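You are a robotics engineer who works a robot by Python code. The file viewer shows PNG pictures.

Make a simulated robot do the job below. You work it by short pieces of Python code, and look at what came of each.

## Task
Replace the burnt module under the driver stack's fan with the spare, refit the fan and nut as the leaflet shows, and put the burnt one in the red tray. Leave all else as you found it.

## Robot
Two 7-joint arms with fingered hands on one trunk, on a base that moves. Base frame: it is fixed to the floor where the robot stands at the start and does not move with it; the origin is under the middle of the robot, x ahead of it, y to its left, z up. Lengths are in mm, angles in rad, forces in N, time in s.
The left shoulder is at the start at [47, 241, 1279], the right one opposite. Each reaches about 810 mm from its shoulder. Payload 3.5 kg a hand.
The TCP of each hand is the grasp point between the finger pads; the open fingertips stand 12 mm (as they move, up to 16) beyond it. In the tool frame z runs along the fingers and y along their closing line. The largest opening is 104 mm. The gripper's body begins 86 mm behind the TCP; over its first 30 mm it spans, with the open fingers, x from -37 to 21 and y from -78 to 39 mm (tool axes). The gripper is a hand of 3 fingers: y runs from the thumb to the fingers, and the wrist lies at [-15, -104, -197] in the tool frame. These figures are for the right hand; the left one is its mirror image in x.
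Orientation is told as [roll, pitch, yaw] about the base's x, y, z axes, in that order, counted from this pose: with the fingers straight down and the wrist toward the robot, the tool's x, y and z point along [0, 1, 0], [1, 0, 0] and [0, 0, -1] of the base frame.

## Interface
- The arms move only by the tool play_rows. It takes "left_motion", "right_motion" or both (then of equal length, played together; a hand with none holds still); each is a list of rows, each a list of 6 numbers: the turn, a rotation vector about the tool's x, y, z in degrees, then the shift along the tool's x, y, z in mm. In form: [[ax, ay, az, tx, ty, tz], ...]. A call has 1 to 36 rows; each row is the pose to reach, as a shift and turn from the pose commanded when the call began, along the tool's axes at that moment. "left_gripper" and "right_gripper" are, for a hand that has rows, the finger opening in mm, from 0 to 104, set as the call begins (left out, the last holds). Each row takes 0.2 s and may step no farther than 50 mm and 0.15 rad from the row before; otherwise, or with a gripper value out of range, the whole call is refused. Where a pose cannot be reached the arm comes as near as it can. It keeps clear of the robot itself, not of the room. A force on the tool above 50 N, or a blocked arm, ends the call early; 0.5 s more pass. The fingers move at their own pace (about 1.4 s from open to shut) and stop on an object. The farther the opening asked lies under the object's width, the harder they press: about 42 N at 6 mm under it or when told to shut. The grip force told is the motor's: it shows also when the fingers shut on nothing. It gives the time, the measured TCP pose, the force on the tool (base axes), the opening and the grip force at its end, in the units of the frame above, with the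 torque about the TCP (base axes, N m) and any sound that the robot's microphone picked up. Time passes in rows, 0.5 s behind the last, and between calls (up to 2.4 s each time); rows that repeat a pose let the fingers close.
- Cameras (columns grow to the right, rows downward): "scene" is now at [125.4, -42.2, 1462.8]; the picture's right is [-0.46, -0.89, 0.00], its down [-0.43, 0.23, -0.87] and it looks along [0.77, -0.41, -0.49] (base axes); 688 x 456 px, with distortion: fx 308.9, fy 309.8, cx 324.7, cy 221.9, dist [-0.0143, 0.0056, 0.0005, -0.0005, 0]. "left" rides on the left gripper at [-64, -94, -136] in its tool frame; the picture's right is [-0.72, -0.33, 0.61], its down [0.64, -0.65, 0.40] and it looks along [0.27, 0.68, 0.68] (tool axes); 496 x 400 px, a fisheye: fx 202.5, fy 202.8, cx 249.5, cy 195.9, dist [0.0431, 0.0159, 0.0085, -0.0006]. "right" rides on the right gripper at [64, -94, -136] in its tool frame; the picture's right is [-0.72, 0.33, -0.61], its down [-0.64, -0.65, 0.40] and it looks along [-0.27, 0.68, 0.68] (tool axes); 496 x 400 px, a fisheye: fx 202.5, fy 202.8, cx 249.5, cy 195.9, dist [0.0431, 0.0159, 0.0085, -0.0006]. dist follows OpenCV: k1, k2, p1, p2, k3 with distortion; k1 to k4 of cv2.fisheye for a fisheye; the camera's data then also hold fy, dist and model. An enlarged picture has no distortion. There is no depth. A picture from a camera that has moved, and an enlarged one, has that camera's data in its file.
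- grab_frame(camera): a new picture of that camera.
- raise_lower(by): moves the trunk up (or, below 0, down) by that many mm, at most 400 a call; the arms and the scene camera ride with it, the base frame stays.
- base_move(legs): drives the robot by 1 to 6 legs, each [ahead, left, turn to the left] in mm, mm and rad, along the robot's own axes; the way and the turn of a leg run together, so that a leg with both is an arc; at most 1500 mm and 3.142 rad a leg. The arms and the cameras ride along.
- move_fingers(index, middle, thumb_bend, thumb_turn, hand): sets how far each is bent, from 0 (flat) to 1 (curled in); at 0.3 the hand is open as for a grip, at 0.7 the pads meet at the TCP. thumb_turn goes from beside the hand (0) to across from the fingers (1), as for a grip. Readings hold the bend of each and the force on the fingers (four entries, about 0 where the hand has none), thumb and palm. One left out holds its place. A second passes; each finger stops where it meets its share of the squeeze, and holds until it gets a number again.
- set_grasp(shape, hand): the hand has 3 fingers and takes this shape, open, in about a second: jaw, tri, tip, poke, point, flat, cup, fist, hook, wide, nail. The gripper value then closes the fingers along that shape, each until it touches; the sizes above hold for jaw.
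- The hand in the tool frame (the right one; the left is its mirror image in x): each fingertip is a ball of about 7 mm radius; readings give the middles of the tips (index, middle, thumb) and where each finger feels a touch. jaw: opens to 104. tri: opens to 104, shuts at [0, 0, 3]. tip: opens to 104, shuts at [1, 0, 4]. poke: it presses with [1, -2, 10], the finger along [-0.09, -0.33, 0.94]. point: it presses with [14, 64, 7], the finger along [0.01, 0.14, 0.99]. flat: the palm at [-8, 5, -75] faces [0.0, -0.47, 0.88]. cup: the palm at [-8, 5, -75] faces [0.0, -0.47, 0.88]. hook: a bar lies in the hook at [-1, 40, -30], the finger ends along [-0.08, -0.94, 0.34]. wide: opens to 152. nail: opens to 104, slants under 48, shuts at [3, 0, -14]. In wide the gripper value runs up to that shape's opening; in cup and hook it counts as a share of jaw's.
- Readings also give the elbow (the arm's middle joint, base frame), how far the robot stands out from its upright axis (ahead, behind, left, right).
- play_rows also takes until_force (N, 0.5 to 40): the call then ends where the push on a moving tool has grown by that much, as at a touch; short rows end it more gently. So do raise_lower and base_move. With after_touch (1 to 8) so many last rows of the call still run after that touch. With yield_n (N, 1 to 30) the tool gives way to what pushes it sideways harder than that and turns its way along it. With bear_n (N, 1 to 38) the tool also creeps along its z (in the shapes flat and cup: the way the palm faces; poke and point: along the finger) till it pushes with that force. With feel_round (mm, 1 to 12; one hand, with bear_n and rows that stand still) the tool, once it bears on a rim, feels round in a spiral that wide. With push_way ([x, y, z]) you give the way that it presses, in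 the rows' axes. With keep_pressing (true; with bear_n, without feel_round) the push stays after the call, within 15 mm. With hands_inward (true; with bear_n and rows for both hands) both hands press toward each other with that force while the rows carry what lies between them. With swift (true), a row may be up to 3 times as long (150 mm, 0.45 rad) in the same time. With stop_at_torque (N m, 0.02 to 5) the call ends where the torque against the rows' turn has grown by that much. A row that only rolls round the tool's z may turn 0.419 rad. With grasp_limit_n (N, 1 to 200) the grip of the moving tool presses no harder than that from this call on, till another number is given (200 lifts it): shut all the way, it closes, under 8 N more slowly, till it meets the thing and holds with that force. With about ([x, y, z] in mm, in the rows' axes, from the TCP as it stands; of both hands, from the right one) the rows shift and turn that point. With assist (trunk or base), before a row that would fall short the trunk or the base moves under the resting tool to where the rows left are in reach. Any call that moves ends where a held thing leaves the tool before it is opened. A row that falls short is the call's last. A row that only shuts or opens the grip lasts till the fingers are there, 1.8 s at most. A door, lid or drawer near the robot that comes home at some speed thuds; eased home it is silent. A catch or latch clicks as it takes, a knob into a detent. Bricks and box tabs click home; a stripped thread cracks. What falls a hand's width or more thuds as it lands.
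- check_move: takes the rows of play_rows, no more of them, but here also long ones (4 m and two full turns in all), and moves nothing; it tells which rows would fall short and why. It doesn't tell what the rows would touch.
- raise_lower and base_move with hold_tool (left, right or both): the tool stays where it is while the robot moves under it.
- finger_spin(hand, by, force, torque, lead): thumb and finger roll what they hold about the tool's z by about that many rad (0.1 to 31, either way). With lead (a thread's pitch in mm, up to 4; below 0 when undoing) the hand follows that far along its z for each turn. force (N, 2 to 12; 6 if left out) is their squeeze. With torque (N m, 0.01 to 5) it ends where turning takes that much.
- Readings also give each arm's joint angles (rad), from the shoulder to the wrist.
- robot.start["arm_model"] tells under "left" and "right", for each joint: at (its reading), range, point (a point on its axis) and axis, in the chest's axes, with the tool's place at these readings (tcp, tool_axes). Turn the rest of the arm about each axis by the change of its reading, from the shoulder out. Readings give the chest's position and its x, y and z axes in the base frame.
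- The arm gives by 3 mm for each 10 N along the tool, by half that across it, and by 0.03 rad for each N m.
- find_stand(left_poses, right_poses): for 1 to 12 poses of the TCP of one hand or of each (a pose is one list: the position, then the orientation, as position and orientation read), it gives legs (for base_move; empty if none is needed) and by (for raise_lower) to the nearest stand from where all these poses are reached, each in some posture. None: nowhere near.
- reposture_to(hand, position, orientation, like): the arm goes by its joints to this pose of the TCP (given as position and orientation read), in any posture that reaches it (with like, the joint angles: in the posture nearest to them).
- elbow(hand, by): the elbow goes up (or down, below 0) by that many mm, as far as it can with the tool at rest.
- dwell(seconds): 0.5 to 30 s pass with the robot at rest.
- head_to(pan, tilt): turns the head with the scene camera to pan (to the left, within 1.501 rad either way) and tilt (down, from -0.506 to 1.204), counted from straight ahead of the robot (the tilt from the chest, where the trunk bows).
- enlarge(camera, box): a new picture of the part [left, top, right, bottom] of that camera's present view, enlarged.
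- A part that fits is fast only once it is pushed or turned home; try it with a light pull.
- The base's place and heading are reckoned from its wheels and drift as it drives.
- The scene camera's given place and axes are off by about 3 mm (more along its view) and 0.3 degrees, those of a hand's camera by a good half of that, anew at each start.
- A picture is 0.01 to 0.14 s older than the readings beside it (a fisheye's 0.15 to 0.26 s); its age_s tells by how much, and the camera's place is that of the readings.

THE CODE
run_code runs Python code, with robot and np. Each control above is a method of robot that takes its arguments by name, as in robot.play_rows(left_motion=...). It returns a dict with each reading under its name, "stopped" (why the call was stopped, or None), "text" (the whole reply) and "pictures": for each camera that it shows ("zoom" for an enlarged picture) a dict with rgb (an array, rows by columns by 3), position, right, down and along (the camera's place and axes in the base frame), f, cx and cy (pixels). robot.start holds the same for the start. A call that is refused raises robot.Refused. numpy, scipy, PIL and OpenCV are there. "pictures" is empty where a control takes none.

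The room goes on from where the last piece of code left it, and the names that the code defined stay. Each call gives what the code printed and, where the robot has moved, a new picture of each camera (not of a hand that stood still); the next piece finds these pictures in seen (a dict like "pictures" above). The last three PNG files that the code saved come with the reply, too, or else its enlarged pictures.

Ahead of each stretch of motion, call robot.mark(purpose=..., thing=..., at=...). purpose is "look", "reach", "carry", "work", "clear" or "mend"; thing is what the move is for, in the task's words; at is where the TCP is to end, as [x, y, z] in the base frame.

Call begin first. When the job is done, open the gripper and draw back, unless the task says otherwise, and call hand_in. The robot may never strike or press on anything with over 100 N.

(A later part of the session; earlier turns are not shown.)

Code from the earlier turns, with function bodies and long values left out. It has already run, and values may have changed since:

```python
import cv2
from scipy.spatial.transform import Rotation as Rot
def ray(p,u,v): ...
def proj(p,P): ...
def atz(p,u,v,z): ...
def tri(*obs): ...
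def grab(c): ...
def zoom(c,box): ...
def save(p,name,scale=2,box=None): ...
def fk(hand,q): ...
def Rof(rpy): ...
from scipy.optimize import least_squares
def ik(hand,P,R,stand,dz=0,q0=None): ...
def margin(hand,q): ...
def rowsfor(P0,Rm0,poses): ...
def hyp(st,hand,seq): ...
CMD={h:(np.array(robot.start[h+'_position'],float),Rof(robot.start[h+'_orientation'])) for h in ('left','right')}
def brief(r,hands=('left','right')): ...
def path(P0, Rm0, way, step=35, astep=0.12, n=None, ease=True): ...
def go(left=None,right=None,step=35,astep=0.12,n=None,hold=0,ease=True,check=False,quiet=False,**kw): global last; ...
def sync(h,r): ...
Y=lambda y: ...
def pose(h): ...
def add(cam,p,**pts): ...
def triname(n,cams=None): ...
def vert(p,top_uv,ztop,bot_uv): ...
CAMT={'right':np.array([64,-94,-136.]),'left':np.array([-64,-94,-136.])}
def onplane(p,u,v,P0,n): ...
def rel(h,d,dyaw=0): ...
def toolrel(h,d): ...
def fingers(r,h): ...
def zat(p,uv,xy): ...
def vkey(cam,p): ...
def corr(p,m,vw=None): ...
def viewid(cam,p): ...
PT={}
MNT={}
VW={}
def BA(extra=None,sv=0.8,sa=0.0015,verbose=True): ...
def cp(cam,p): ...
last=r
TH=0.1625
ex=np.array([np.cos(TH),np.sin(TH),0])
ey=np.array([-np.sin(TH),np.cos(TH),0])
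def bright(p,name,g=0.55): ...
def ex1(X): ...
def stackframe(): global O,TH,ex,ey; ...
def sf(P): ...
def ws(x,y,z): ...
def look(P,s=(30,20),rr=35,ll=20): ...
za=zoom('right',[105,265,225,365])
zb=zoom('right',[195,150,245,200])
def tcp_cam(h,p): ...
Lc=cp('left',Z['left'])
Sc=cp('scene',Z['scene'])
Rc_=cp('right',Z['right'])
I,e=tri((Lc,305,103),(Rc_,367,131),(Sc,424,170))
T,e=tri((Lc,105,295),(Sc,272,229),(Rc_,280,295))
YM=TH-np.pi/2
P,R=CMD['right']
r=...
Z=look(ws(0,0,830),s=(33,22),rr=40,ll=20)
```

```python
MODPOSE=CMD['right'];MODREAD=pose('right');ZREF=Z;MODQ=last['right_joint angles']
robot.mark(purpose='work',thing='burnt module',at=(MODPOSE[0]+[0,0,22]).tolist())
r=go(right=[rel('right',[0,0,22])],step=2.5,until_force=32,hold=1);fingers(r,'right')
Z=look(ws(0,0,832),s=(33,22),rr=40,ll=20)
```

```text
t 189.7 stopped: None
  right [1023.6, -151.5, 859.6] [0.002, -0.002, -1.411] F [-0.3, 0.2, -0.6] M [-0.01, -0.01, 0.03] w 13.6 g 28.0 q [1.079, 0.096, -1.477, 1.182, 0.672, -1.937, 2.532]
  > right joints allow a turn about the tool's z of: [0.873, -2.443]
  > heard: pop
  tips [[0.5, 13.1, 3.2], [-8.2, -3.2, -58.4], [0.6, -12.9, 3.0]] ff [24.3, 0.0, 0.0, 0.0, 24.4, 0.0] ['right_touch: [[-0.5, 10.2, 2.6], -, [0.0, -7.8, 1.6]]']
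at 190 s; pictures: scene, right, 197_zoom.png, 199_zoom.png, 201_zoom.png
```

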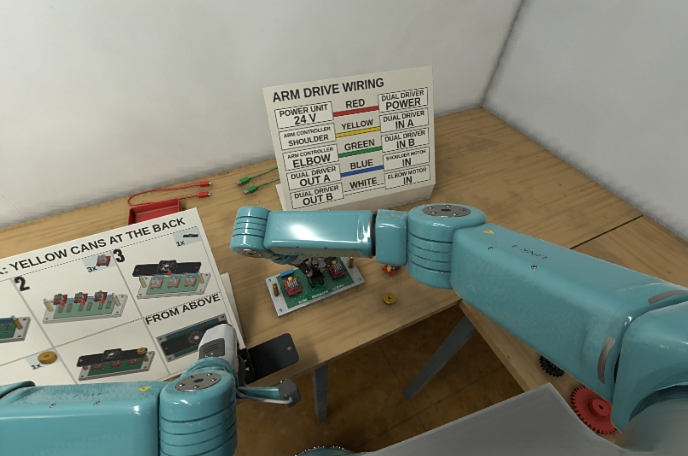

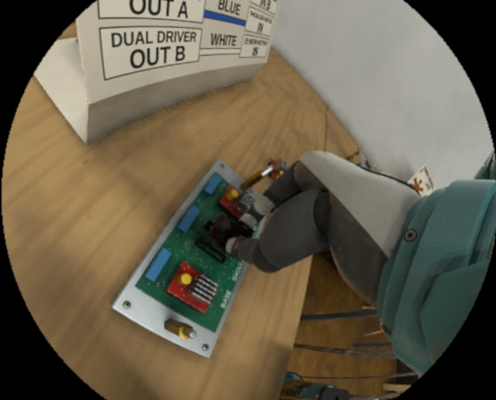

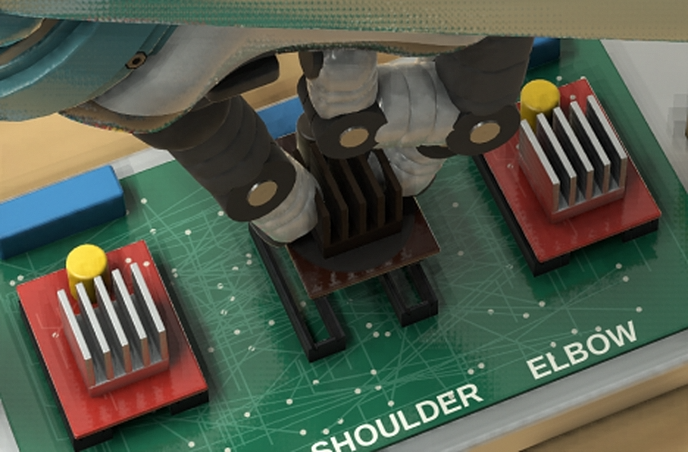

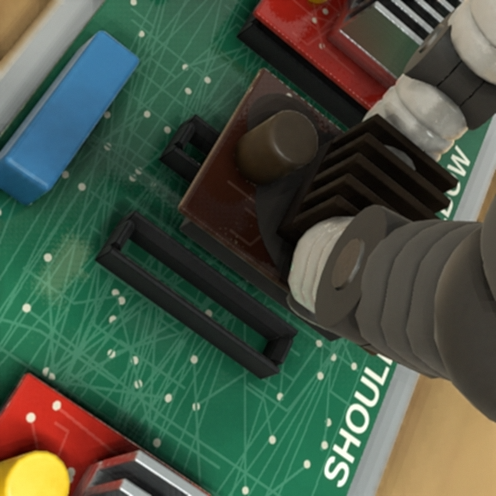

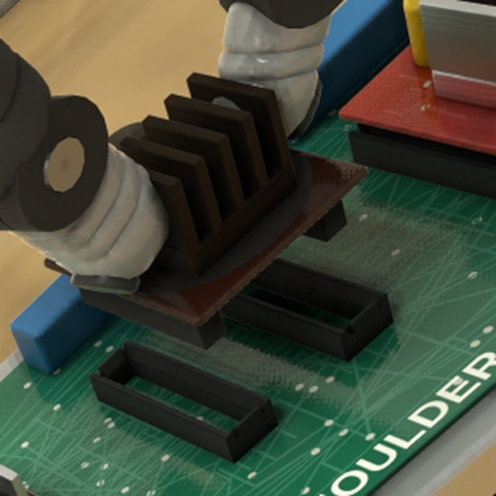

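```python
SPC=(PT['h1']+PT['h2']+PT['h3']+PT['h4'])/4
dd=(PT['spA']+PT['spB']-PT['spC']-PT['spD'])*1.0+(PT['h1']+PT['h4']-PT['h2']-PT['h3'])*0.3;SPY=np.arctan2(dd[1],dd[0]);print(SPC,SPY,SPY-np.pi/2)
dd=(PT['spA']+PT['spD']-PT['spC']-PT['spB']);print(np.arctan2(dd[1],dd[0]))
print('pcb centre',(PT['spA']+PT['spB']+PT['spC']+PT['spD'])/4)
YS=SPY-np.pi/2
BSPOT=np.array([988,-412.])
robot.mark(purpose='carry',thing='burnt module',at=[988,-412,824])
P,R=CMD['right']
way=[(ws(-3.8,-2,890),Y(YM)),(ws(-8,-35,912),Y(-1.15)),([1005,-290,905],Y(-0.2)),([990,-395,865],Y(0.45)),([988,-412,832],Y(YS))]
go(right=way,check=True,step=28)
r=go(right=way,step=28);fingers(r,'right')
r=go(right=[([988,-412,820],Y(YS))],step=2.5,ease=False,until_force=4);fingers(r,'right')
u,v=proj(grab('right'),[988,-412,815]);za=zoom('right',[u-40,v-40,u+40,v+40])
```

```text
[1021.2250678  -342.5194275   825.61621389] 2.095670605508439 0.5248742787135425
0.5210207215510502
pcb centre [1019.30361355 -339.08532316  808.46314488]
22 rows every row is in reach
right fingertips at the last pose, as now bent (base frame): [[998.0, -406.0, 828.0], [988.0, -421.0, 890.0], [976.0, -419.0, 830.0]]
t 194.5 stopped: None
  right [987.0, -412.6, 832.5] [0.003, -0.004, 0.521] F [0.6, 0.0, -1.4] M [0.01, -0.01, -0.04] w 13.6 g 28.1 q [1.45, 1.211, -2.225, 1.693, 0.702, -0.136, 0.742]
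  > right joints allow a turn about the tool's z of: [3.142, -0.175]
  tips [[0.5, 13.1, 3.2], [-8.2, -3.2, -58.4], [0.6, -12.9, 3.0]] ff [25.2, 0.0, 0.1, 0.0, 25.3, 0.0] ['right_touch: [[0.1, 10.4, 3.2], -, [0.0, -8.3, 1.8]]']
t 196.3 stopped: stopped in row 5 (right hand): the force on the tool changed by as much as was asked; the commanded pose now lies on the row's line, as far along as the tool got
  right [987.4, -414.1, 823.3] [0.003, -0.004, 0.519] F [-0.6, 0.0, 0.8] M [0.02, -0.04, 0.0] w 13.7 g 27.7 q [1.389, 1.196, -2.18, 1.66, 0.677, -0.124, 0.759]
  > right joints allow a turn about the tool's z of: [3.142, -0.175]
  > stopped in row 5 (right hand): the force on the tool changed by as much as was asked; the commanded pose now lies on the row's line, as far along as the tool got
  tips [[0.1, 13.1, 3.4], [-8.2, -3.2, -58.4], [0.6, -12.9, 3.0]] ff [26.1, 0.0, 0.1, 0.0, 26.0, 0.1] ['right_touch: [[0.1, 9.7, 3.3], -, [0.3, -8.2, 2.0]]']
at 196 s; pictures: scene, right, 207_zoom.png
```

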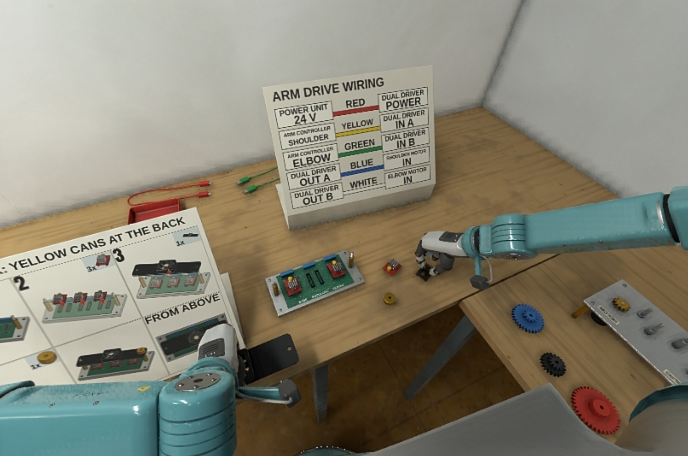

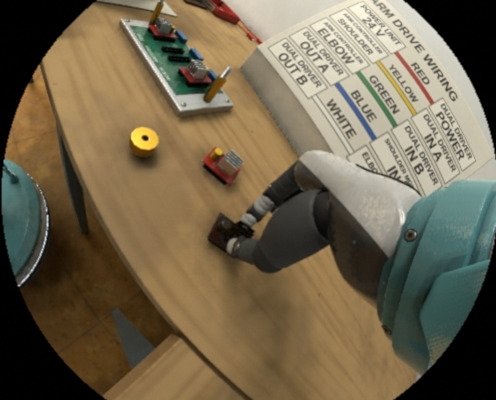

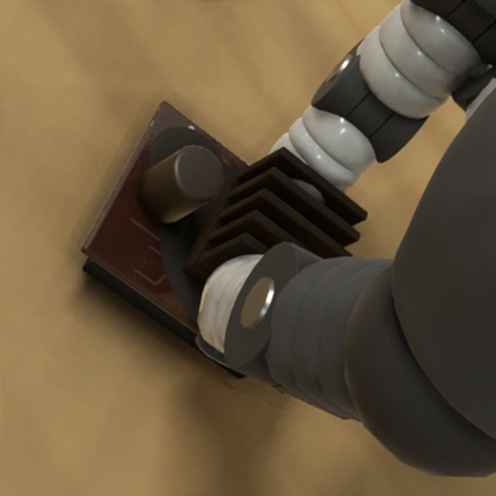

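```python
BURNTPOSE=pose('right');ZB=za
print(last['right_elbow'])
robot.mark(purpose='clear',thing='burnt module',at=[988,-412,860])
r=go(right=[rel('right',[0,0,0.5])],n=1,hold=1,right_gripper=32,quiet=True)
robot.mark(purpose='reach',thing='spare module',at=[1021.2,-342.5,823.5])
P,R=CMD['right']
r=go(right=[(P+[0,0,30],R),([1000,-388,864],Y(YS)),([1021.2,-342.5,860],Y(0.523)),([1021.2,-342.5,850],Y(0.523))],step=20,hold=2);fingers(r,'right')
Z=look([1019.3,-339,818],s=(30,20),rr=40,ll=None)
```

```text
[741.8, -568.6, 1229.4]
t 199.7 stopped: None
  right [1020.9, -340.5, 848.5] [-0.003, 0.004, 0.527] F [-0.5, 0.0, -0.5] M [0.01, -0.06, 0.01] w 32.0 g 0.1 q [1.377, 1.075, -2.033, 1.73, 0.705, -0.347, 0.798]
  > right joints allow a turn about the tool's z of: [2.967, -0.175]
  tips [[1.0, 22.9, 4.7], [-9.2, -4.3, -46.8], [0.3, -23.8, 3.0]] ff [0.0, 0.1, 0.0, 0.1, 0.0, 0.0] []
at 200 s; pictures: scene, right, 212_zoom.png, 214_zoom.png
```

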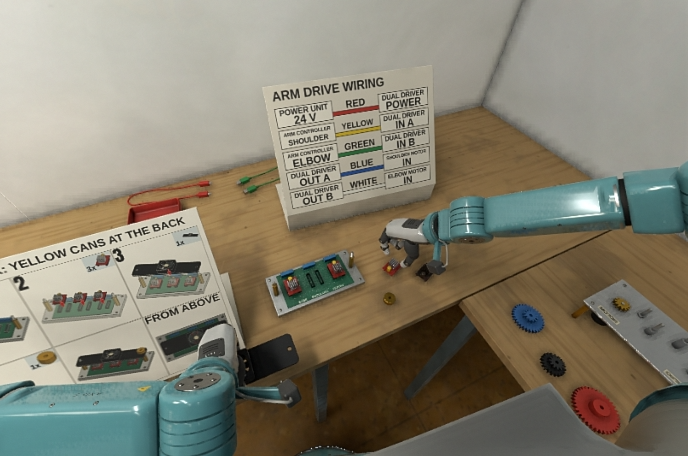

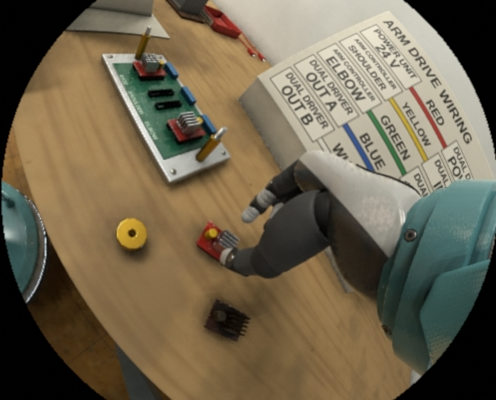

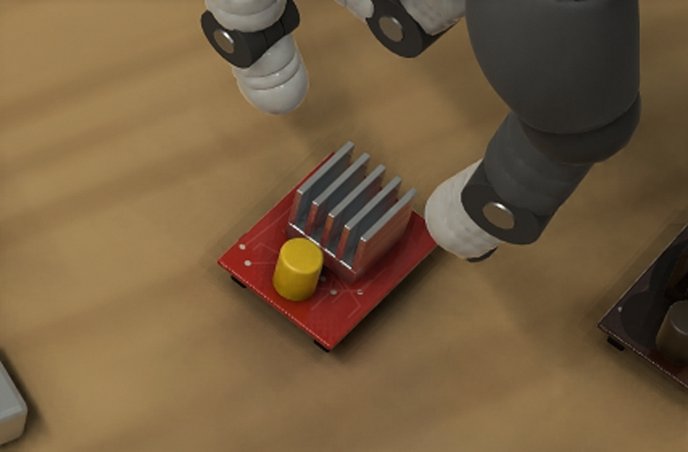

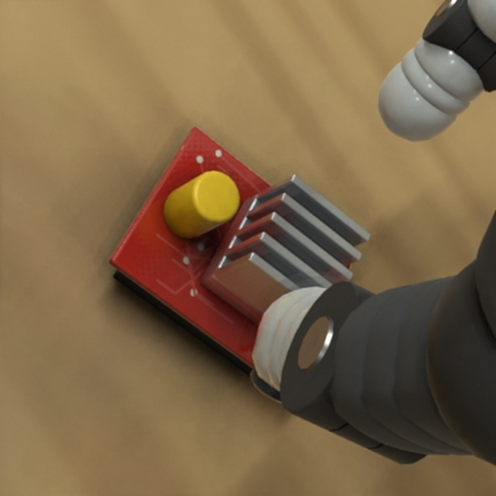

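```python
def camtool(h,p):
    s=1 if h=='right' else -1
    al=np.array([-0.2687*s,0.6847,0.6775]);ri=np.array([-0.7186,0.3259*s,-0.6144*s]);ri-=al*(al@ri)/(al@al);al/=np.linalg.norm(al);ri/=np.linalg.norm(ri);dn=np.cross(al,ri)
    q=dict(p);q.update(position=CAMT[h].copy(),right=ri,down=dn,along=al);return corr(q,MNT[h])
MM=dict(BR=(20,-15,0),BL=(20,15,0),FL=(-20,15,0),FR=(-20,-15,0),hBR=(5.2,-9,17.3),hFR=(-12.8,-9,17.3),hBL=(5.2,9,17.3),hFL=(-12.8,9,17.3))
def fitmod(views,R_init,P_init,tilt=0.1,model=MM,zprior=None):
    # views: [(picture,{name:(u,v)})]; returns centre, small rotation (module axes) from R_init
    def f(x):
        R=R_init@Rot.from_rotvec(x[3:]).as_matrix();e=[]
        for p,d in views:
            for k,uv in d.items():
                X=x[:3]+R@np.array(model[k],float);o,dr=ray(p,*uv);w=X-o;e+=list((w-dr*(w@dr))/0.25)
        return np.r_[e,x[3:5]/tilt,[] if zprior is None else [(x[2]-zprior[0])/zprior[1]]]
    s=least_squares(f,np.r_[P_init,0,0,0],x_scale=[1,1,1,.03,.03,.03]);return s.x[:3].round(2),s.x[3:].round(4),round(s.cost,1)
Rmt=np.diag([1,-1,-1.])
print('burnt seated',fitmod([(camtool('right',ZREF['right']),dict(BR=(182,97),BL=(94,241),hBR=(297,144),hFR=(380,211)))],Rmt,[4,0,15],tilt=0.005))
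print('burnt on bench',fitmod([(camtool('right',ZB),dict(BR=(163,101),BL=(82,250),hBR=(284,147),hFR=(367,212)))],Rmt,[4,0,15],tilt=0.005))
obs=dict(BR=(195,127),BL=(109,262),hBR=(296,174),hFR=(370,236),hBL=(248,256))
print('spare',fitmod([(camtool('right',Z['right']),obs)],Rmt,[4,0,40],tilt=0.005))
print('spare zprior',fitmod([(camtool('right',Z['right']),obs)],Rmt,[4,0,40],tilt=0.005,zprior=(40.5,0.5)))
print('burnt zprior',fitmod([(camtool('right',ZREF['right']),dict(BR=(182,97),BL=(94,241),hBR=(297,144),hFR=(380,211)))],Rmt,[4,0,15],tilt=0.005,zprior=(15,.5)))
P,R=pose('right');print('by reading',R.T@(np.array([1019.3,-339.1,808.5])-P),'cam',tcp_cam('right',Z['right']),'cmd',CMD['right'][0])
```

```text
burnt seated (array([ 3.4 ,  1.93, 15.51]), array([0.0002, 0.0011, 0.004 ]), np.float64(1.3))
burnt on bench (array([ 3.29,  1.21, 15.15]), array([ 0.0012, -0.0002,  0.0385]), np.float64(1.6))
spare (array([ 2.53,  0.61, 40.43]), array([ 0.0022,  0.    , -0.012 ]), np.float64(3.0))
spare zprior (array([ 2.51,  0.64, 40.49]), array([ 0.0022, -0.    , -0.0119]), np.float64(3.0))
burnt zprior (array([ 3.55,  1.65, 15.11]), array([0.0004, 0.0012, 0.0038]), np.float64(1.4))
by reading [ 2.13475388 -0.51878694 39.99617089] cam [1019.26927206 -343.26584109  848.11769917] cmd [1021.2 -342.5  850. ]
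at 200 s; pictures: none, as the robot has not moved
```

```python
P,R=CMD['right'];Rn=Rot.from_euler('z',-0.008).as_matrix()@R
r=go(right=[(P+R@[-1.0,-0.5,10],Rn),(P+R@[-1.0,-0.5,25.2],Rn)],step=8,until_force=6)
if not r['stopped']:
    r=go(right=[rel('right',[0,0,0])],n=1,hold=5,right_gripper=6,grasp_limit_n=26);fingers(r,'right')
    robot.mark(purpose='carry',thing='spare module',at=MODPOSE[0].tolist())
    P,R=CMD['right']
    way=[(P+[0,0,30],R),([1015,-310,895],Y(0.1)),(ws(-6,-60,914),Y(-0.95)),(ws(-3.8,-8,900),Y(-1.33)),(MODPOSE[0]+[0,0,42],MODPOSE[1]),(MODPOSE[0]+[0,0,16],MODPOSE[1])]
    go(right=way,check=True,step=25)
u,v=proj(grab('right'),[1019.3,-339,815]);za=zoom('right',[u-40,v-40,u+40,v+40])
```

```text
t 201.2 stopped: None
  right [1020.5, -341.5, 823.5] [-0.003, 0.004, 0.518] F [-0.4, 0.5, 0.3] M [-0.04, -0.03, -0.02] w 32.0 g 0.0 q [1.274, 1.042, -1.977, 1.662, 0.625, -0.319, 0.85]
  > right joints allow a turn about the tool's z of: [3.316, -0.349]
t 203.2 stopped: None
  right [1020.5, -341.5, 823.8] [-0.003, 0.004, 0.518] F [-0.1, 0.3, 0.1] M [0.01, 0.0, 0.02] w 12.6 g 26.5 q [1.274, 1.042, -1.976, 1.662, 0.623, -0.319, 0.85]
  > right joints allow a turn about the tool's z of: [3.316, -0.349]
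  tips [[0.0, 13.9, 4.2], [-9.3, -2.5, -56.9], [0.3, -11.9, 3.4]] ff [25.4, 0.1, 0.1, 0.0, 25.5, 0.1] ['right_touch: [[-0.4, 10.1, 3.2], -, [0.2, -7.6, 3.1]]']
22 rows every row is in reach
right fingertips at the last pose, as now bent (base frame): [[1026.0, -164.0, 847.0], [1014.0, -148.0, 908.0], [1022.0, -138.0, 848.0]]
at 203 s; pictures: scene, right, 220_zoom.png
```

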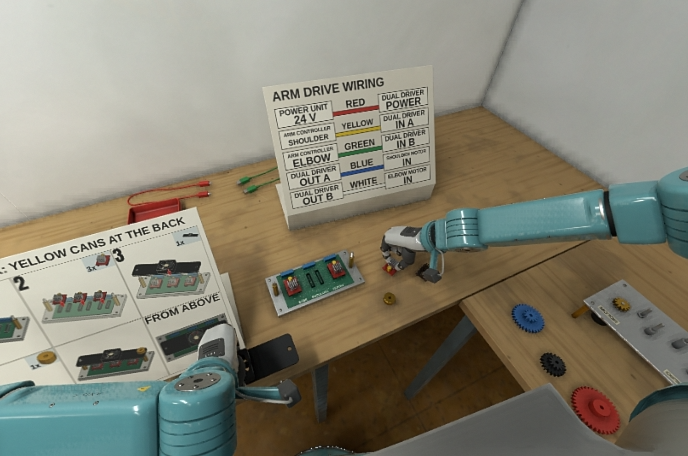

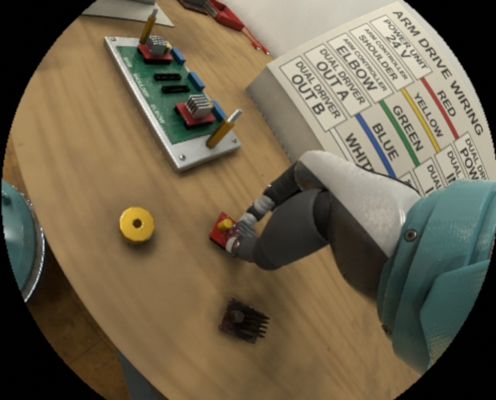

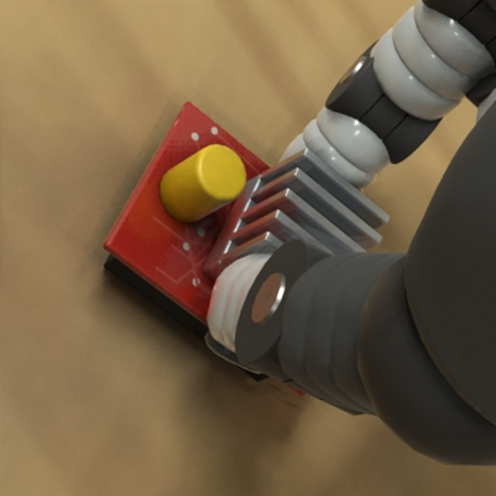

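```python
r=go(right=way,step=25,hold=2);fingers(r,'right');print(sf(pose('right')[0]),r['right_elbow'],r['left_position'])
Z=look(ws(0,0,828),s=(33,22),rr=40,ll=20)
```

```text
t 208.2 stopped: None
  right [1023.8, -149.2, 852.2] [-0.005, -0.003, -1.403] F [0.4, -0.3, -0.5] M [0.0, 0.02, 0.03] w 12.1 g 25.9 q [1.121, 0.084, -1.566, 1.155, 0.756, -1.89, 2.566]
  > right joints allow a turn about the tool's z of: [0.873, -2.618]
  tips [[0.0, 13.9, 4.2], [-9.1, -2.4, -59.3], [0.3, -11.9, 3.4]] ff [24.5, 0.0, 0.1, 0.0, 24.6, 0.0] ['right_touch: [[0.0, 9.8, 4.1], -, [-0.5, -8.1, 3.2]]']
[ -4.26   4.11 852.2 ] [866.0, -284.8, 1129.9] [851.2, 20.3, 899.9]
at 208 s; pictures: scene, right, 224_zoom.png, 226_zoom.png, 228_zoom.png
```

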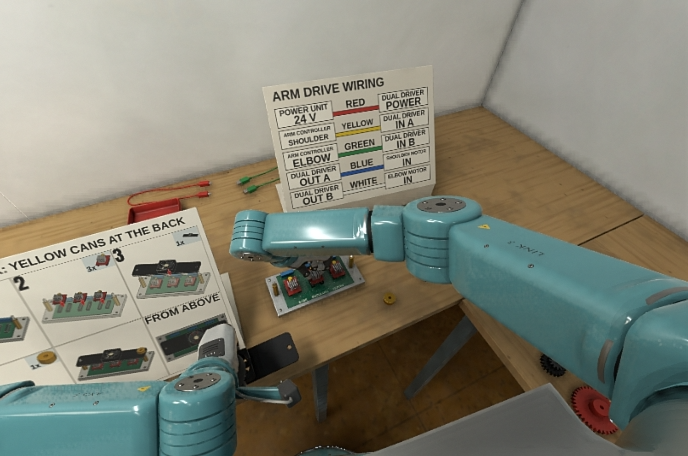

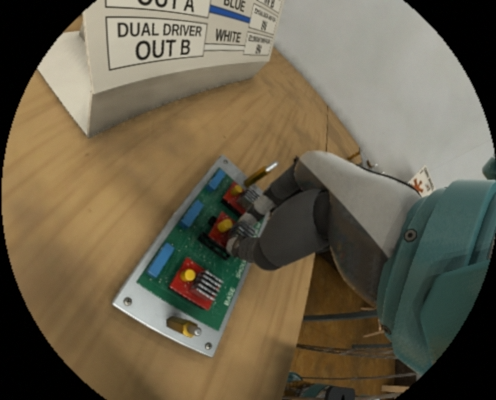

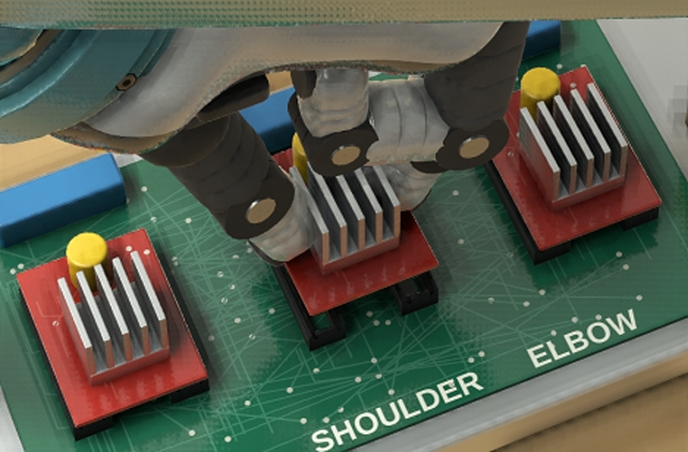

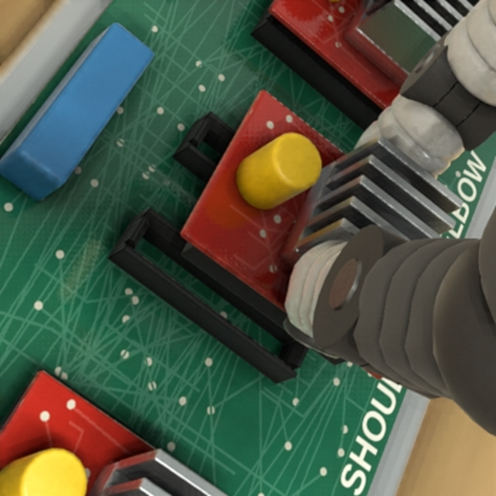

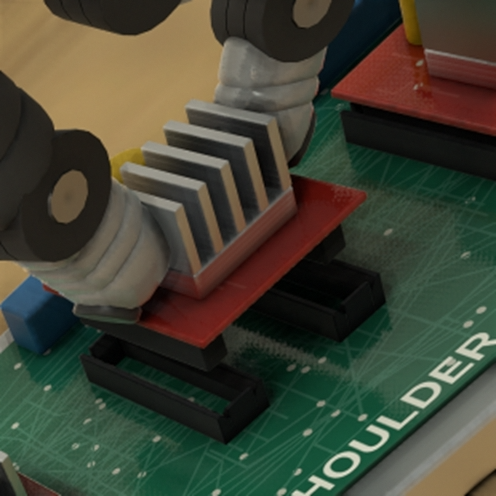

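```python
za=zoom('right',[105,255,225,365]);zb=zoom('right',[198,143,248,193])
for p in (za,zb): print([(n,proj(cp('right',p),PT[n]).round()) for n in ['sBL','sFL','gBL','gFL','pinL','sBR','gBR','lBL','lFL','rBR']])
```

```text
[('sBL', array([172., 180.])), ('sFL', array([431., 312.])), ('gBL', array([214., 107.])), ('gFL', array([463., 249.])), ('pinL', array([398., 259.])), ('sBR', array([ 497., -245.])), ('gBR', array([ 478., -230.])), ('lBL', array([324., 107.])), ('lFL', array([437., 177.])), ('rBR', array([ 516., -193.]))]
[('sBL', array([-871., 1704.])), ('sFL', array([  43., 2172.])), ('gBL', array([-724., 1444.])), ('gFL', array([ 158., 1948.])), ('pinL', array([ -71., 1982.])), ('sBR', array([277., 202.])), ('gBR', array([210., 254.])), ('lBL', array([-334., 1445.])), ('lFL', array([  64., 1692.])), ('rBR', array([345., 386.]))]
at 208 s; pictures: 230_zoom.png, 231_zoom.png
```

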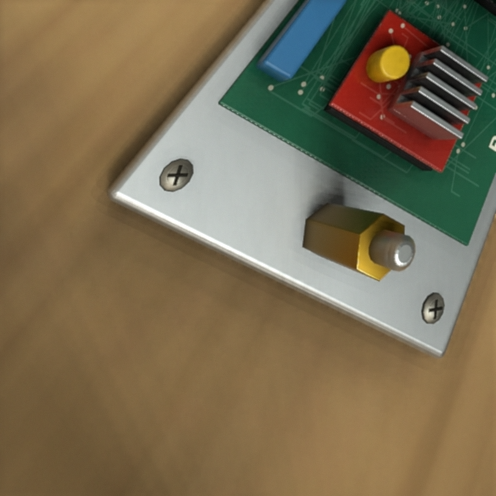

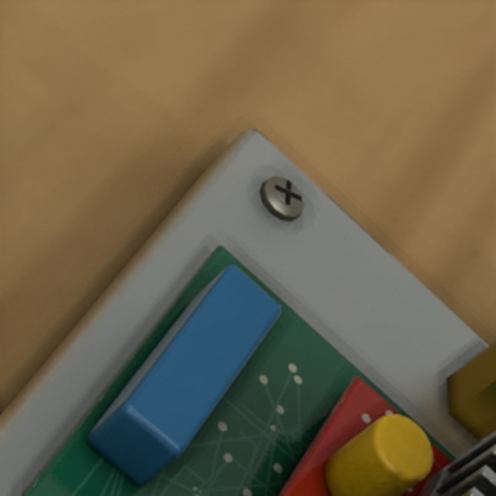

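```python
add('right',za,sBL=(177.5,174.5),sFL=(435.5,308),gBL=(219,103),gFL=(468,246),pinL=(403,254),lBL=(329,103),lFL=(443,171),lBR=(390,11))
add('right',zb,sBR=(287.5,192.5),gBR=(220,245),rBR=(358,377))
add('right',Z['right'],lBR=(42,370))
add('scene',Z['scene'],lBL=(16,274),lBR=(145,229),lFR=(208,377),lFL=(73,427),rBR=(585,68),rFR=(661,203),rFL=(535,249))
add('left',Z['left'],rBL=(332,91))
BA(ex1,verbose=False);stackframe();print(O,TH)
def Rz(a): return Rot.from_euler('z',a).as_matrix()
def modreport(Z,d):
    views=[(cp(c,Z[c]),d[c]) for c in d]
    P,w,cost=fitmod(views,Rz(TH),ws(0,0,835));print('module centre',sf(P),'roll,pitch,yaw',w,'cost',cost)
    R=Rz(TH)@Rot.from_rotvec(w).as_matrix()
    print(' rail bottom centre',sf(P+R@[0,0,-7]))
    for c in d: print('  ',c,{k:(proj(cp(c,Z[c]),P+R@np.array(MM[k],float))-d[c][k]).round().tolist() for k in d[c]})
    return P,w
Pm,wm=modreport(Z,dict(scene=dict(FL=(307,315),FR=(438,264)),left=dict(FL=(203,346),FR=(366,193),hFL=(181,207),hFR=(274,117),hBR=(190,101)),right=dict(BR=(262,90),BL=(181,233),hBR=(383,137),hFR=(461,205))))
print('seat',sf(np.mean([PT[a+b] for a in 'lr' for b in('FL','FR','BL','BR')],axis=0)),sf((PT['mFL']+PT['mBR'])/2),sf((PT['mFR']+PT['mBL'])/2))
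print('tcp read',sf(pose('right')[0]),'cam',sf(tcp_cam('right',za)),'cmd',sf(CMD['right'][0]))
```

```text
[1028.60666936 -152.83689071  812.8835082 ] 0.16335347780747833
module centre [ -2.87   2.67 838.33] roll,pitch,yaw [ 0.0237 -0.0024  0.0309] cost 25.2
 rail bottom centre [ -2.86   2.84 831.33]
   scene {'FL': [1.0, -1.0], 'FR': [-2.0, -1.0]}
   left {'FL': [-1.0, 1.0], 'FR': [2.0, 2.0], 'hFL': [-6.0, 7.0], 'hFR': [2.0, 1.0], 'hBR': [1.0, -1.0]}
   right {'BR': [0.0, -1.0], 'BL': [2.0, 3.0], 'hBR': [-2.0, -3.0], 'hFR': [4.0, -4.0]}
seat [2.0000e-01 8.0000e-02 8.2223e+02] [2.9000e-01 2.3000e-01 8.2236e+02] [ 4.9000e-01 -4.0000e-02  8.2172e+02]
tcp read [ -4.15   4.37 852.2 ] cam [ -5.99   3.78 850.88] cmd [ -3.9    1.35 853.5 ]
at 208 s; pictures: none, as the robot has not moved
```

```python
def about(h,C,d,w):
    # shift the held point C by d and turn about it by world rotvec w
    P,R=CMD[h];Q=Rot.from_rotvec(w).as_matrix();return (C+d+Q@(P-C),Q@R)
tgt=about('right',Pm,3.0*ex-2.6*ey+[0,0,-8.3],np.array([0,0,-0.03])-0.01*ex)
r=go(right=[tgt],n=3,hold=2,until_force=6);fingers(r,'right');print(sf(pose('right')[0]))
Z=look(ws(0,0,828),s=(33,22),rr=40,ll=20)
```

```text
t 209.4 stopped: None
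  right [1027.1, -152.1, 843.4] [0.001, -0.019, -1.436] F [-0.3, -0.1, 0.3] M [0.01, 0.03, -0.02] w 12.1 g 26.2 q [1.11, 0.058, -1.566, 1.084, 0.747, -1.871, 2.569]
  > right joints allow a turn about the tool's z of: [0.698, -2.618]
  tips [[0.0, 13.9, 4.2], [-9.1, -2.4, -59.3], [0.3, -11.9, 3.4]] ff [24.6, 0.1, 0.1, 0.1, 24.6, 0.1] ['right_touch: [[0.2, 9.9, 3.4], -, [-0.2, -7.7, 2.9]]']
[ -1.37   0.97 843.4 ]
at 209 s; pictures: scene, right, 234_zoom.png, 236_zoom.png, 238_zoom.png
```

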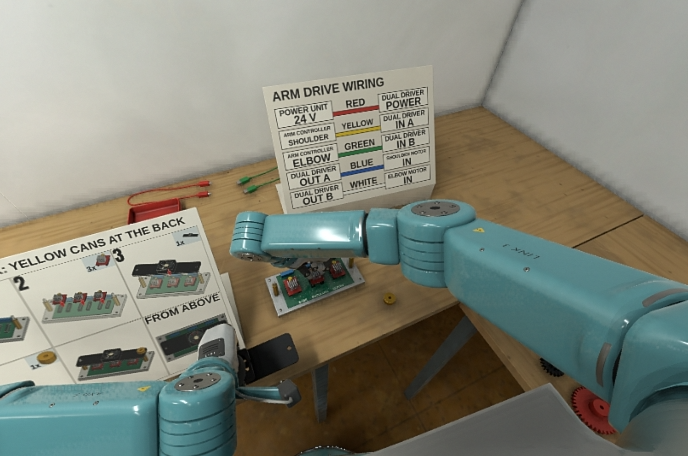

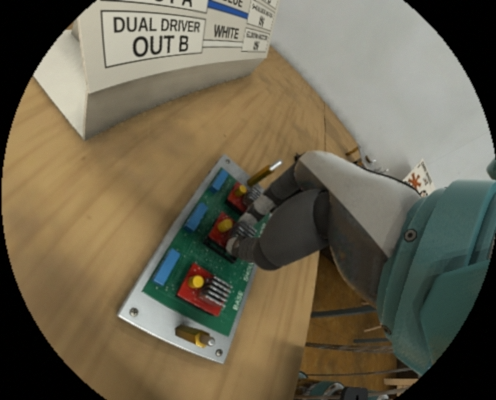

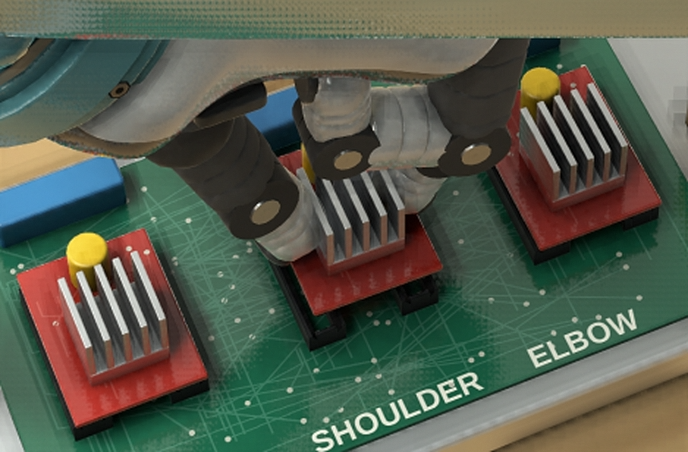

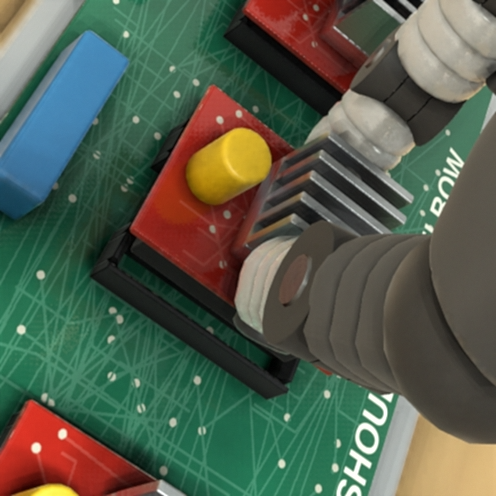

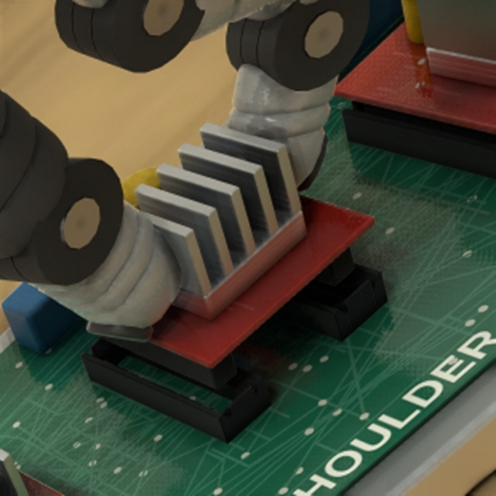

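```python
def autoadd(cam,p_ref,uv_ref,name,p_new,half=14,search=18):
    # match a patch round a known mark from an earlier picture of nearly the same view
    a=cv2.cvtColor(p_ref['rgb'],cv2.COLOR_RGB2GRAY).astype(np.float32);b=cv2.cvtColor(p_new['rgb'],cv2.COLOR_RGB2GRAY).astype(np.float32)
    g=proj(cp(cam,p_new),PT[name]);t=cv2.getRectSubPix(a,(2*half+1,)*2,tuple(map(float,uv_ref)));w=cv2.getRectSubPix(b,(2*(half+search)+1,)*2,tuple(map(float,g)))
    m=cv2.matchTemplate(w,t,cv2.TM_CCOEFF_NORMED);_,s,_,l=cv2.minMaxLoc(m);uv=g+np.array(l)-search
    if s>0.75: add(cam,p_new,**{name:tuple(uv)})
    return name,uv.round(1),round(s,2)
za0,zb0=za,zb
za=zoom('right',[105,262,225,372]);zb=zoom('right',[198,143,248,193])
for n,uv in dict(sBL=(177.5,174.5),sFL=(435.5,308),gBL=(219,103),gFL=(468,246),lBL=(329,103),lFL=(443,171)).items(): print(autoadd('right',za0,uv,n,za))
for n,uv in dict(sBR=(287.5,192.5),gBR=(220,245),rBR=(358,377)).items(): print(autoadd('right',zb0,uv,n,zb,half=22,search=25))
add('right',Z['right'],lBR=(30,399))
BA(ex1,verbose=False);stackframe()
Pm,wm=modreport(Z,dict(scene=dict(FL=(313,317),FR=(443,270)),left=dict(FL=(213,363),FR=(375,219),hFR=(286,142),hBR=(204,124)),right=dict(BR=(213,85),BL=(129,230),hBR=(332,131),hFR=(413,199))))
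Pm2,wm2=modreport(Z,dict(scene=dict(FL=(313,317),FR=(443,270)),left=dict(FL=(213,363),FR=(375,219),hFR=(286,142),hBR=(204,124))))
```

```text
('sBL', array([203.4, 183. ]), 0.96)
('sFL', array([465., 300.]), 0.96)
('gBL', array([241.1, 106.6]), 0.99)
('gFL', array([492. , 235.9]), 0.8)
('lBL', array([351.7, 101.2]), 0.96)
('lFL', array([465.7, 162.8]), 0.84)
('sBR', array([305.6, 188.9]), 0.99)
('gBR', array([241.2, 245.3]), 0.99)
('rBR', array([389.3, 380.5]), 0.99)
module centre [ 4.9000e-01 -7.1000e-01  8.3006e+02] roll,pitch,yaw [-0.0058  0.0235 -0.0124] cost 19.5
 rail bottom centre [ 3.2000e-01 -7.5000e-01  8.2306e+02]
   scene {'FL': [-1.0, -2.0], 'FR': [-1.0, -3.0]}
   left {'FL': [-1.0, 5.0], 'FR': [3.0, -1.0], 'hFR': [-1.0, 4.0], 'hBR': [2.0, 1.0]}
   right {'BR': [1.0, 0.0], 'BL': [3.0, 2.0], 'hBR': [-2.0, -2.0], 'hFR': [3.0, -2.0]}
module centre [-7.7000e-01  4.5000e-01  8.3135e+02] roll,pitch,yaw [0.0357 0.0326 0.0191] cost 4.2
 rail bottom centre [-1.0000e+00  7.0000e-01  8.2436e+02]
   scene {'FL': [-0.0, 0.0], 'FR': [-2.0, -1.0]}
   left {'FL': [-0.0, 0.0], 'FR': [3.0, -2.0], 'hFR': [1.0, -1.0], 'hBR': [1.0, 0.0]}
at 209 s; pictures: 240_zoom.png, 241_zoom.png
```

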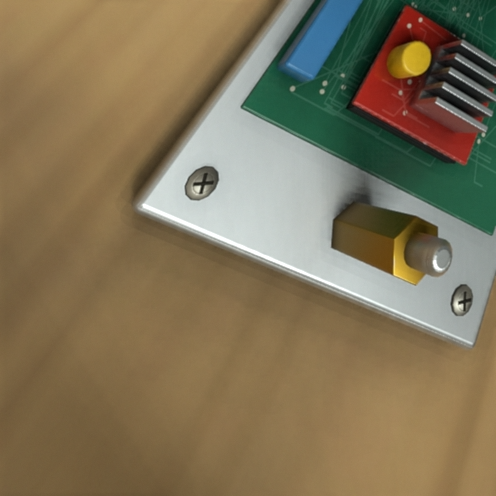

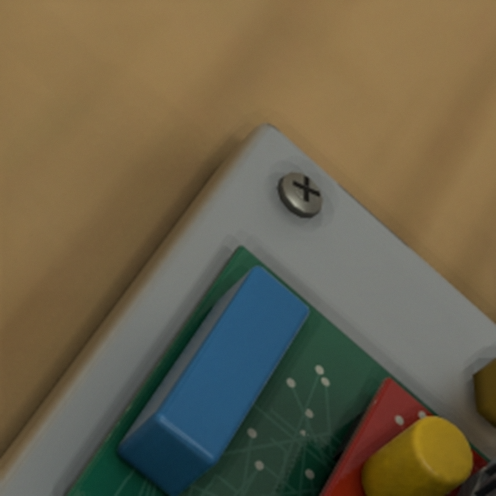

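```python
robot.mark(purpose='work',thing='spare module',at=ws(-2,1,835).tolist())
P,R=CMD['right'];d=0.5*ey-0.1*ex
r=go(right=[(P+d+[0,0,-1.5],R),(P+d+[0,0,-14],R)],step=1.5,ease=False,until_force=18);fingers(r,'right');print(sf(pose('right')[0]))
Z=look(ws(0,0,828),s=(33,22),rr=40,ll=20)
```

```text
t 211.6 stopped: None
  right [1027.2, -151.0, 835.3] [0.002, -0.021, -1.438] F [-3.4, -0.4, 15.5] M [-0.05, 0.04, -0.07] w 12.2 g 25.8 q [1.094, 0.037, -1.571, 1.038, 0.731, -1.847, 2.562]
  > right joints allow a turn about the tool's z of: [0.524, -2.618]
  > heard: snap
  tips [[0.0, 13.9, 4.2], [-9.1, -2.4, -59.3], [-1.2, -12.2, 2.3]] ff [27.4, 0.0, 0.0, 0.0, 26.3, 0.0] ['right_touch: [[0.3, 11.8, 3.7], -, [-1.1, -6.8, 3.2]]']
[ -1.05   1.91 835.3 ]
at 212 s; pictures: scene, right, 244_zoom.png, 246_zoom.png, 248_zoom.png
```

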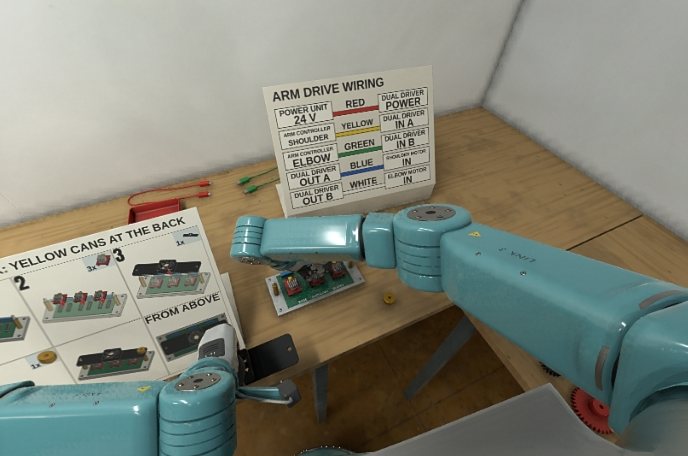

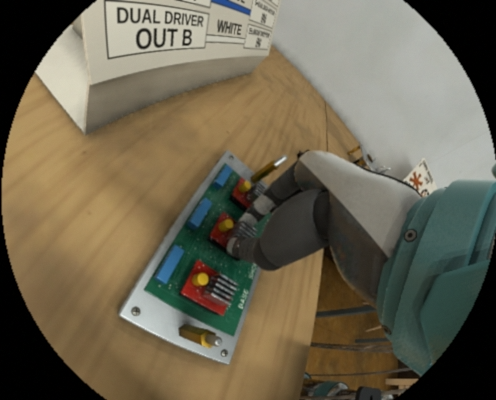

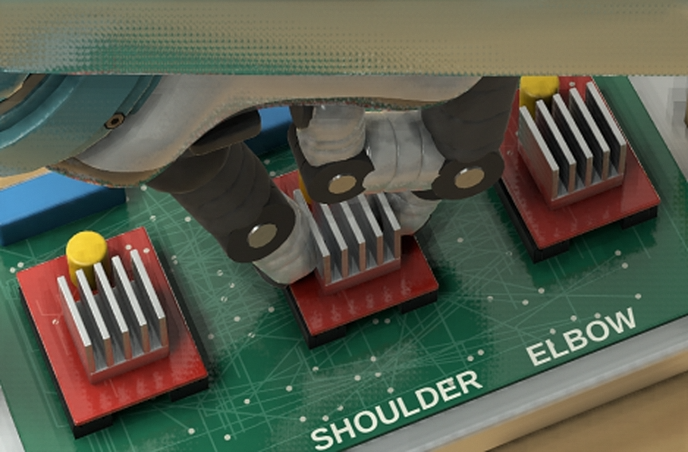

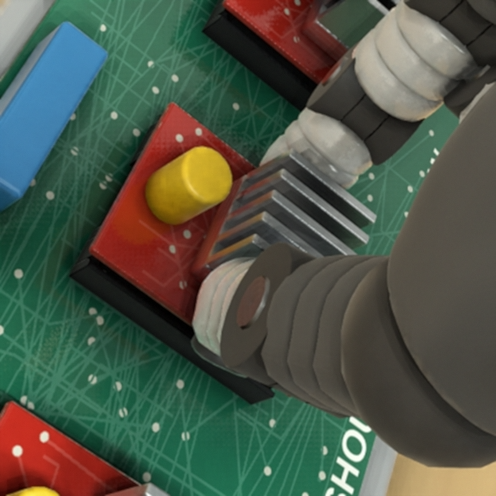

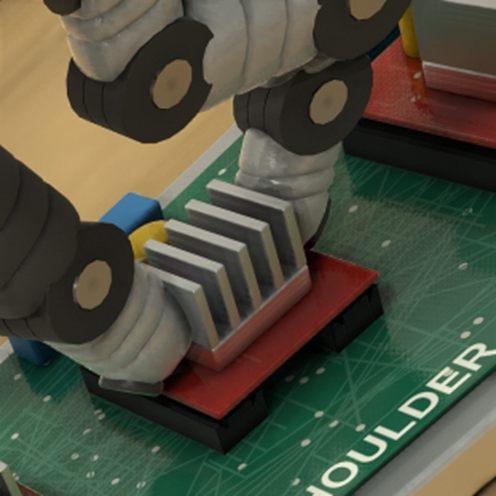

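```python
print(CMD['right'][0],pose('right')[0])
r=go(right=[rel('right',[0,0,6.6])],n=3,hold=3,ease=False);print(r['right_mean force'],sf(pose('right')[0]))
Z=look(ws(0,0,828),s=(33,22),rr=None,ll=20)
```

```text
[1027.67244749 -153.56119169  831.21223746] [1027.2 -151.   835.3]
t 213.0 stopped: None
  right [1026.6, -151.5, 835.6] [-0.001, -0.017, -1.437] F [-2.6, 0.0, 1.0] M [-0.06, -0.02, -0.04] w 12.1 g 26.0 q [1.096, 0.042, -1.566, 1.049, 0.733, -1.852, 2.56]
  > right joints allow a turn about the tool's z of: [0.698, -2.618]
[-2.39, 0.53, 1.11] [ -1.72   1.51 835.6 ]
at 213 s; pictures: scene, 252_zoom.png, 254_zoom.png
```

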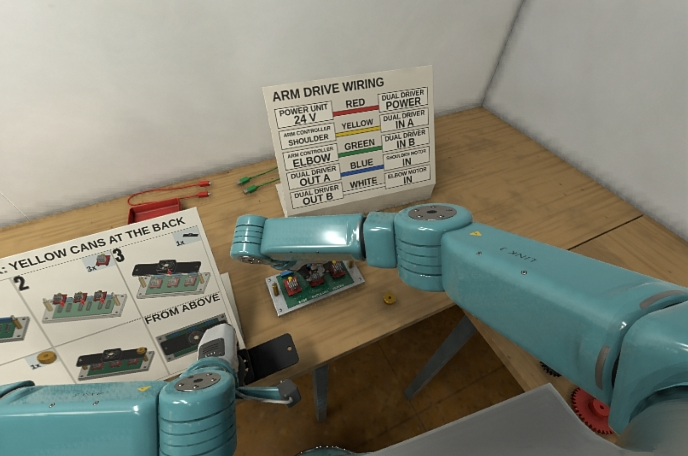

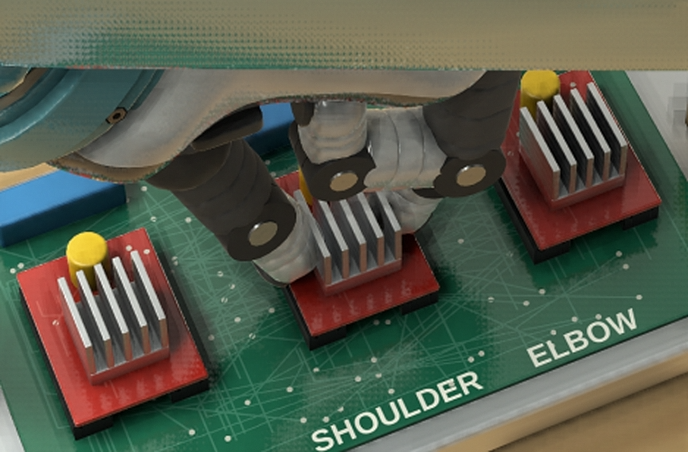

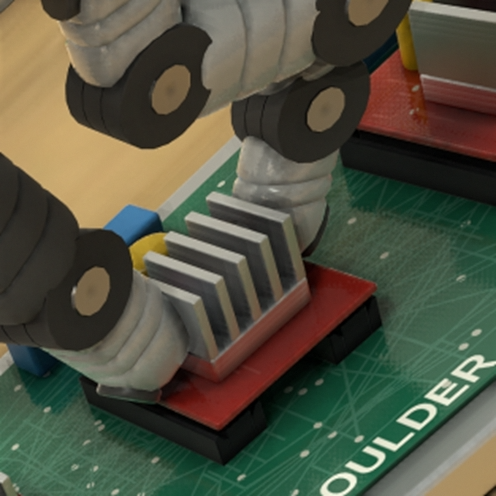

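```python
r=go(right=[rel('right',[0,0,2.0])],n=1,hold=3,ease=False);print(r['right_mean force'],sf(pose('right')[0]))
Z=look(ws(0,0,828),s=(33,22),rr=None,ll=None)
```

```text
t 213.9 stopped: None
  right [1026.5, -151.6, 836.1] [-0.001, -0.015, -1.435] F [-2.5, 0.8, -5.1] M [0.0, -0.01, 0.0] w 12.1 g 26.4 q [1.114, 0.047, -1.595, 1.059, 0.766, -1.845, 2.574]
  > right joints allow a turn about the tool's z of: [0.698, -2.618]
[-2.7, 0.28, -4.35] [ -1.84   1.43 836.1 ]
at 214 s; pictures: scene, 258_zoom.png
```

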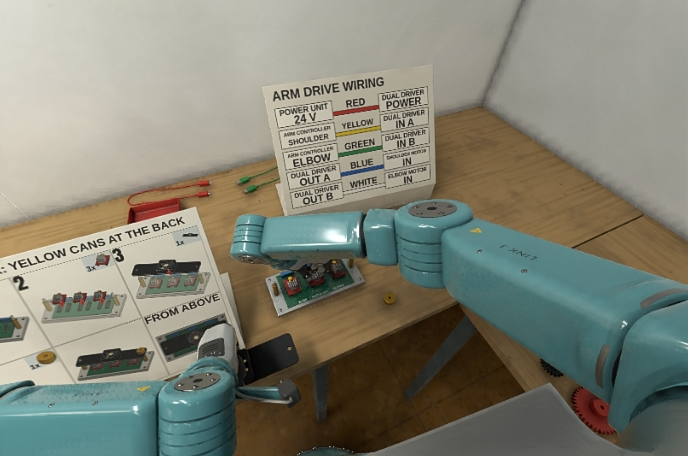

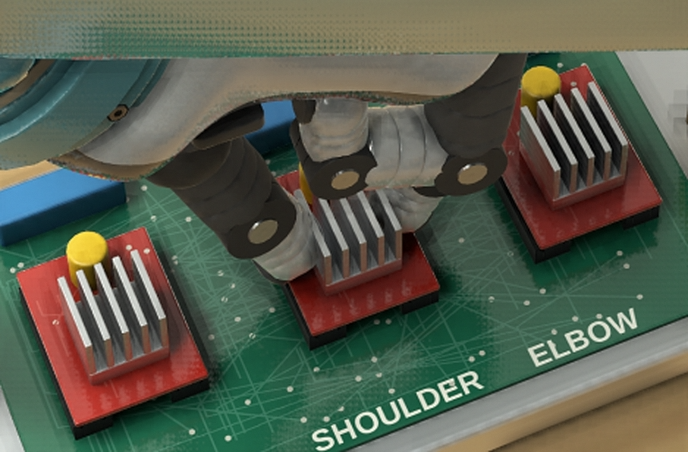

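```python
robot.mark(purpose='clear',thing='spare module',at=[950,-330,868])
r=go(right=[rel('right',[0,0,-1.0])],n=1,hold=2,right_gripper=32,quiet=True)
P,R=CMD['right']
way=[(P+[0,0,45],R),(ws(-10,-35,905),Y(-1.15)),([985,-270,900],Y(-0.1)),([950,-330,868],Y(0.6))]
r=go(right=way,step=28,hold=1);print(r['right_elbow'])
Z=look(ws(0,0,828),s=(33,22),rr=25,ll=20)
```

```text
t 221.5 stopped: None
  right [950.1, -327.2, 865.6] [-0.006, 0.001, 0.602] F [0.1, 0.1, 0.2] M [0.0, 0.02, -0.01] w 32.1 g 0.0 q [1.506, 1.21, -2.213, 2.032, 0.41, -0.419, 1.016]
  > right joints allow a turn about the tool's z of: [2.443, -0.175]
[744.7, -570.3, 1241.1]
at 222 s; pictures: scene, right, 263_zoom.png, 265_zoom.png, 267_zoom.png
```

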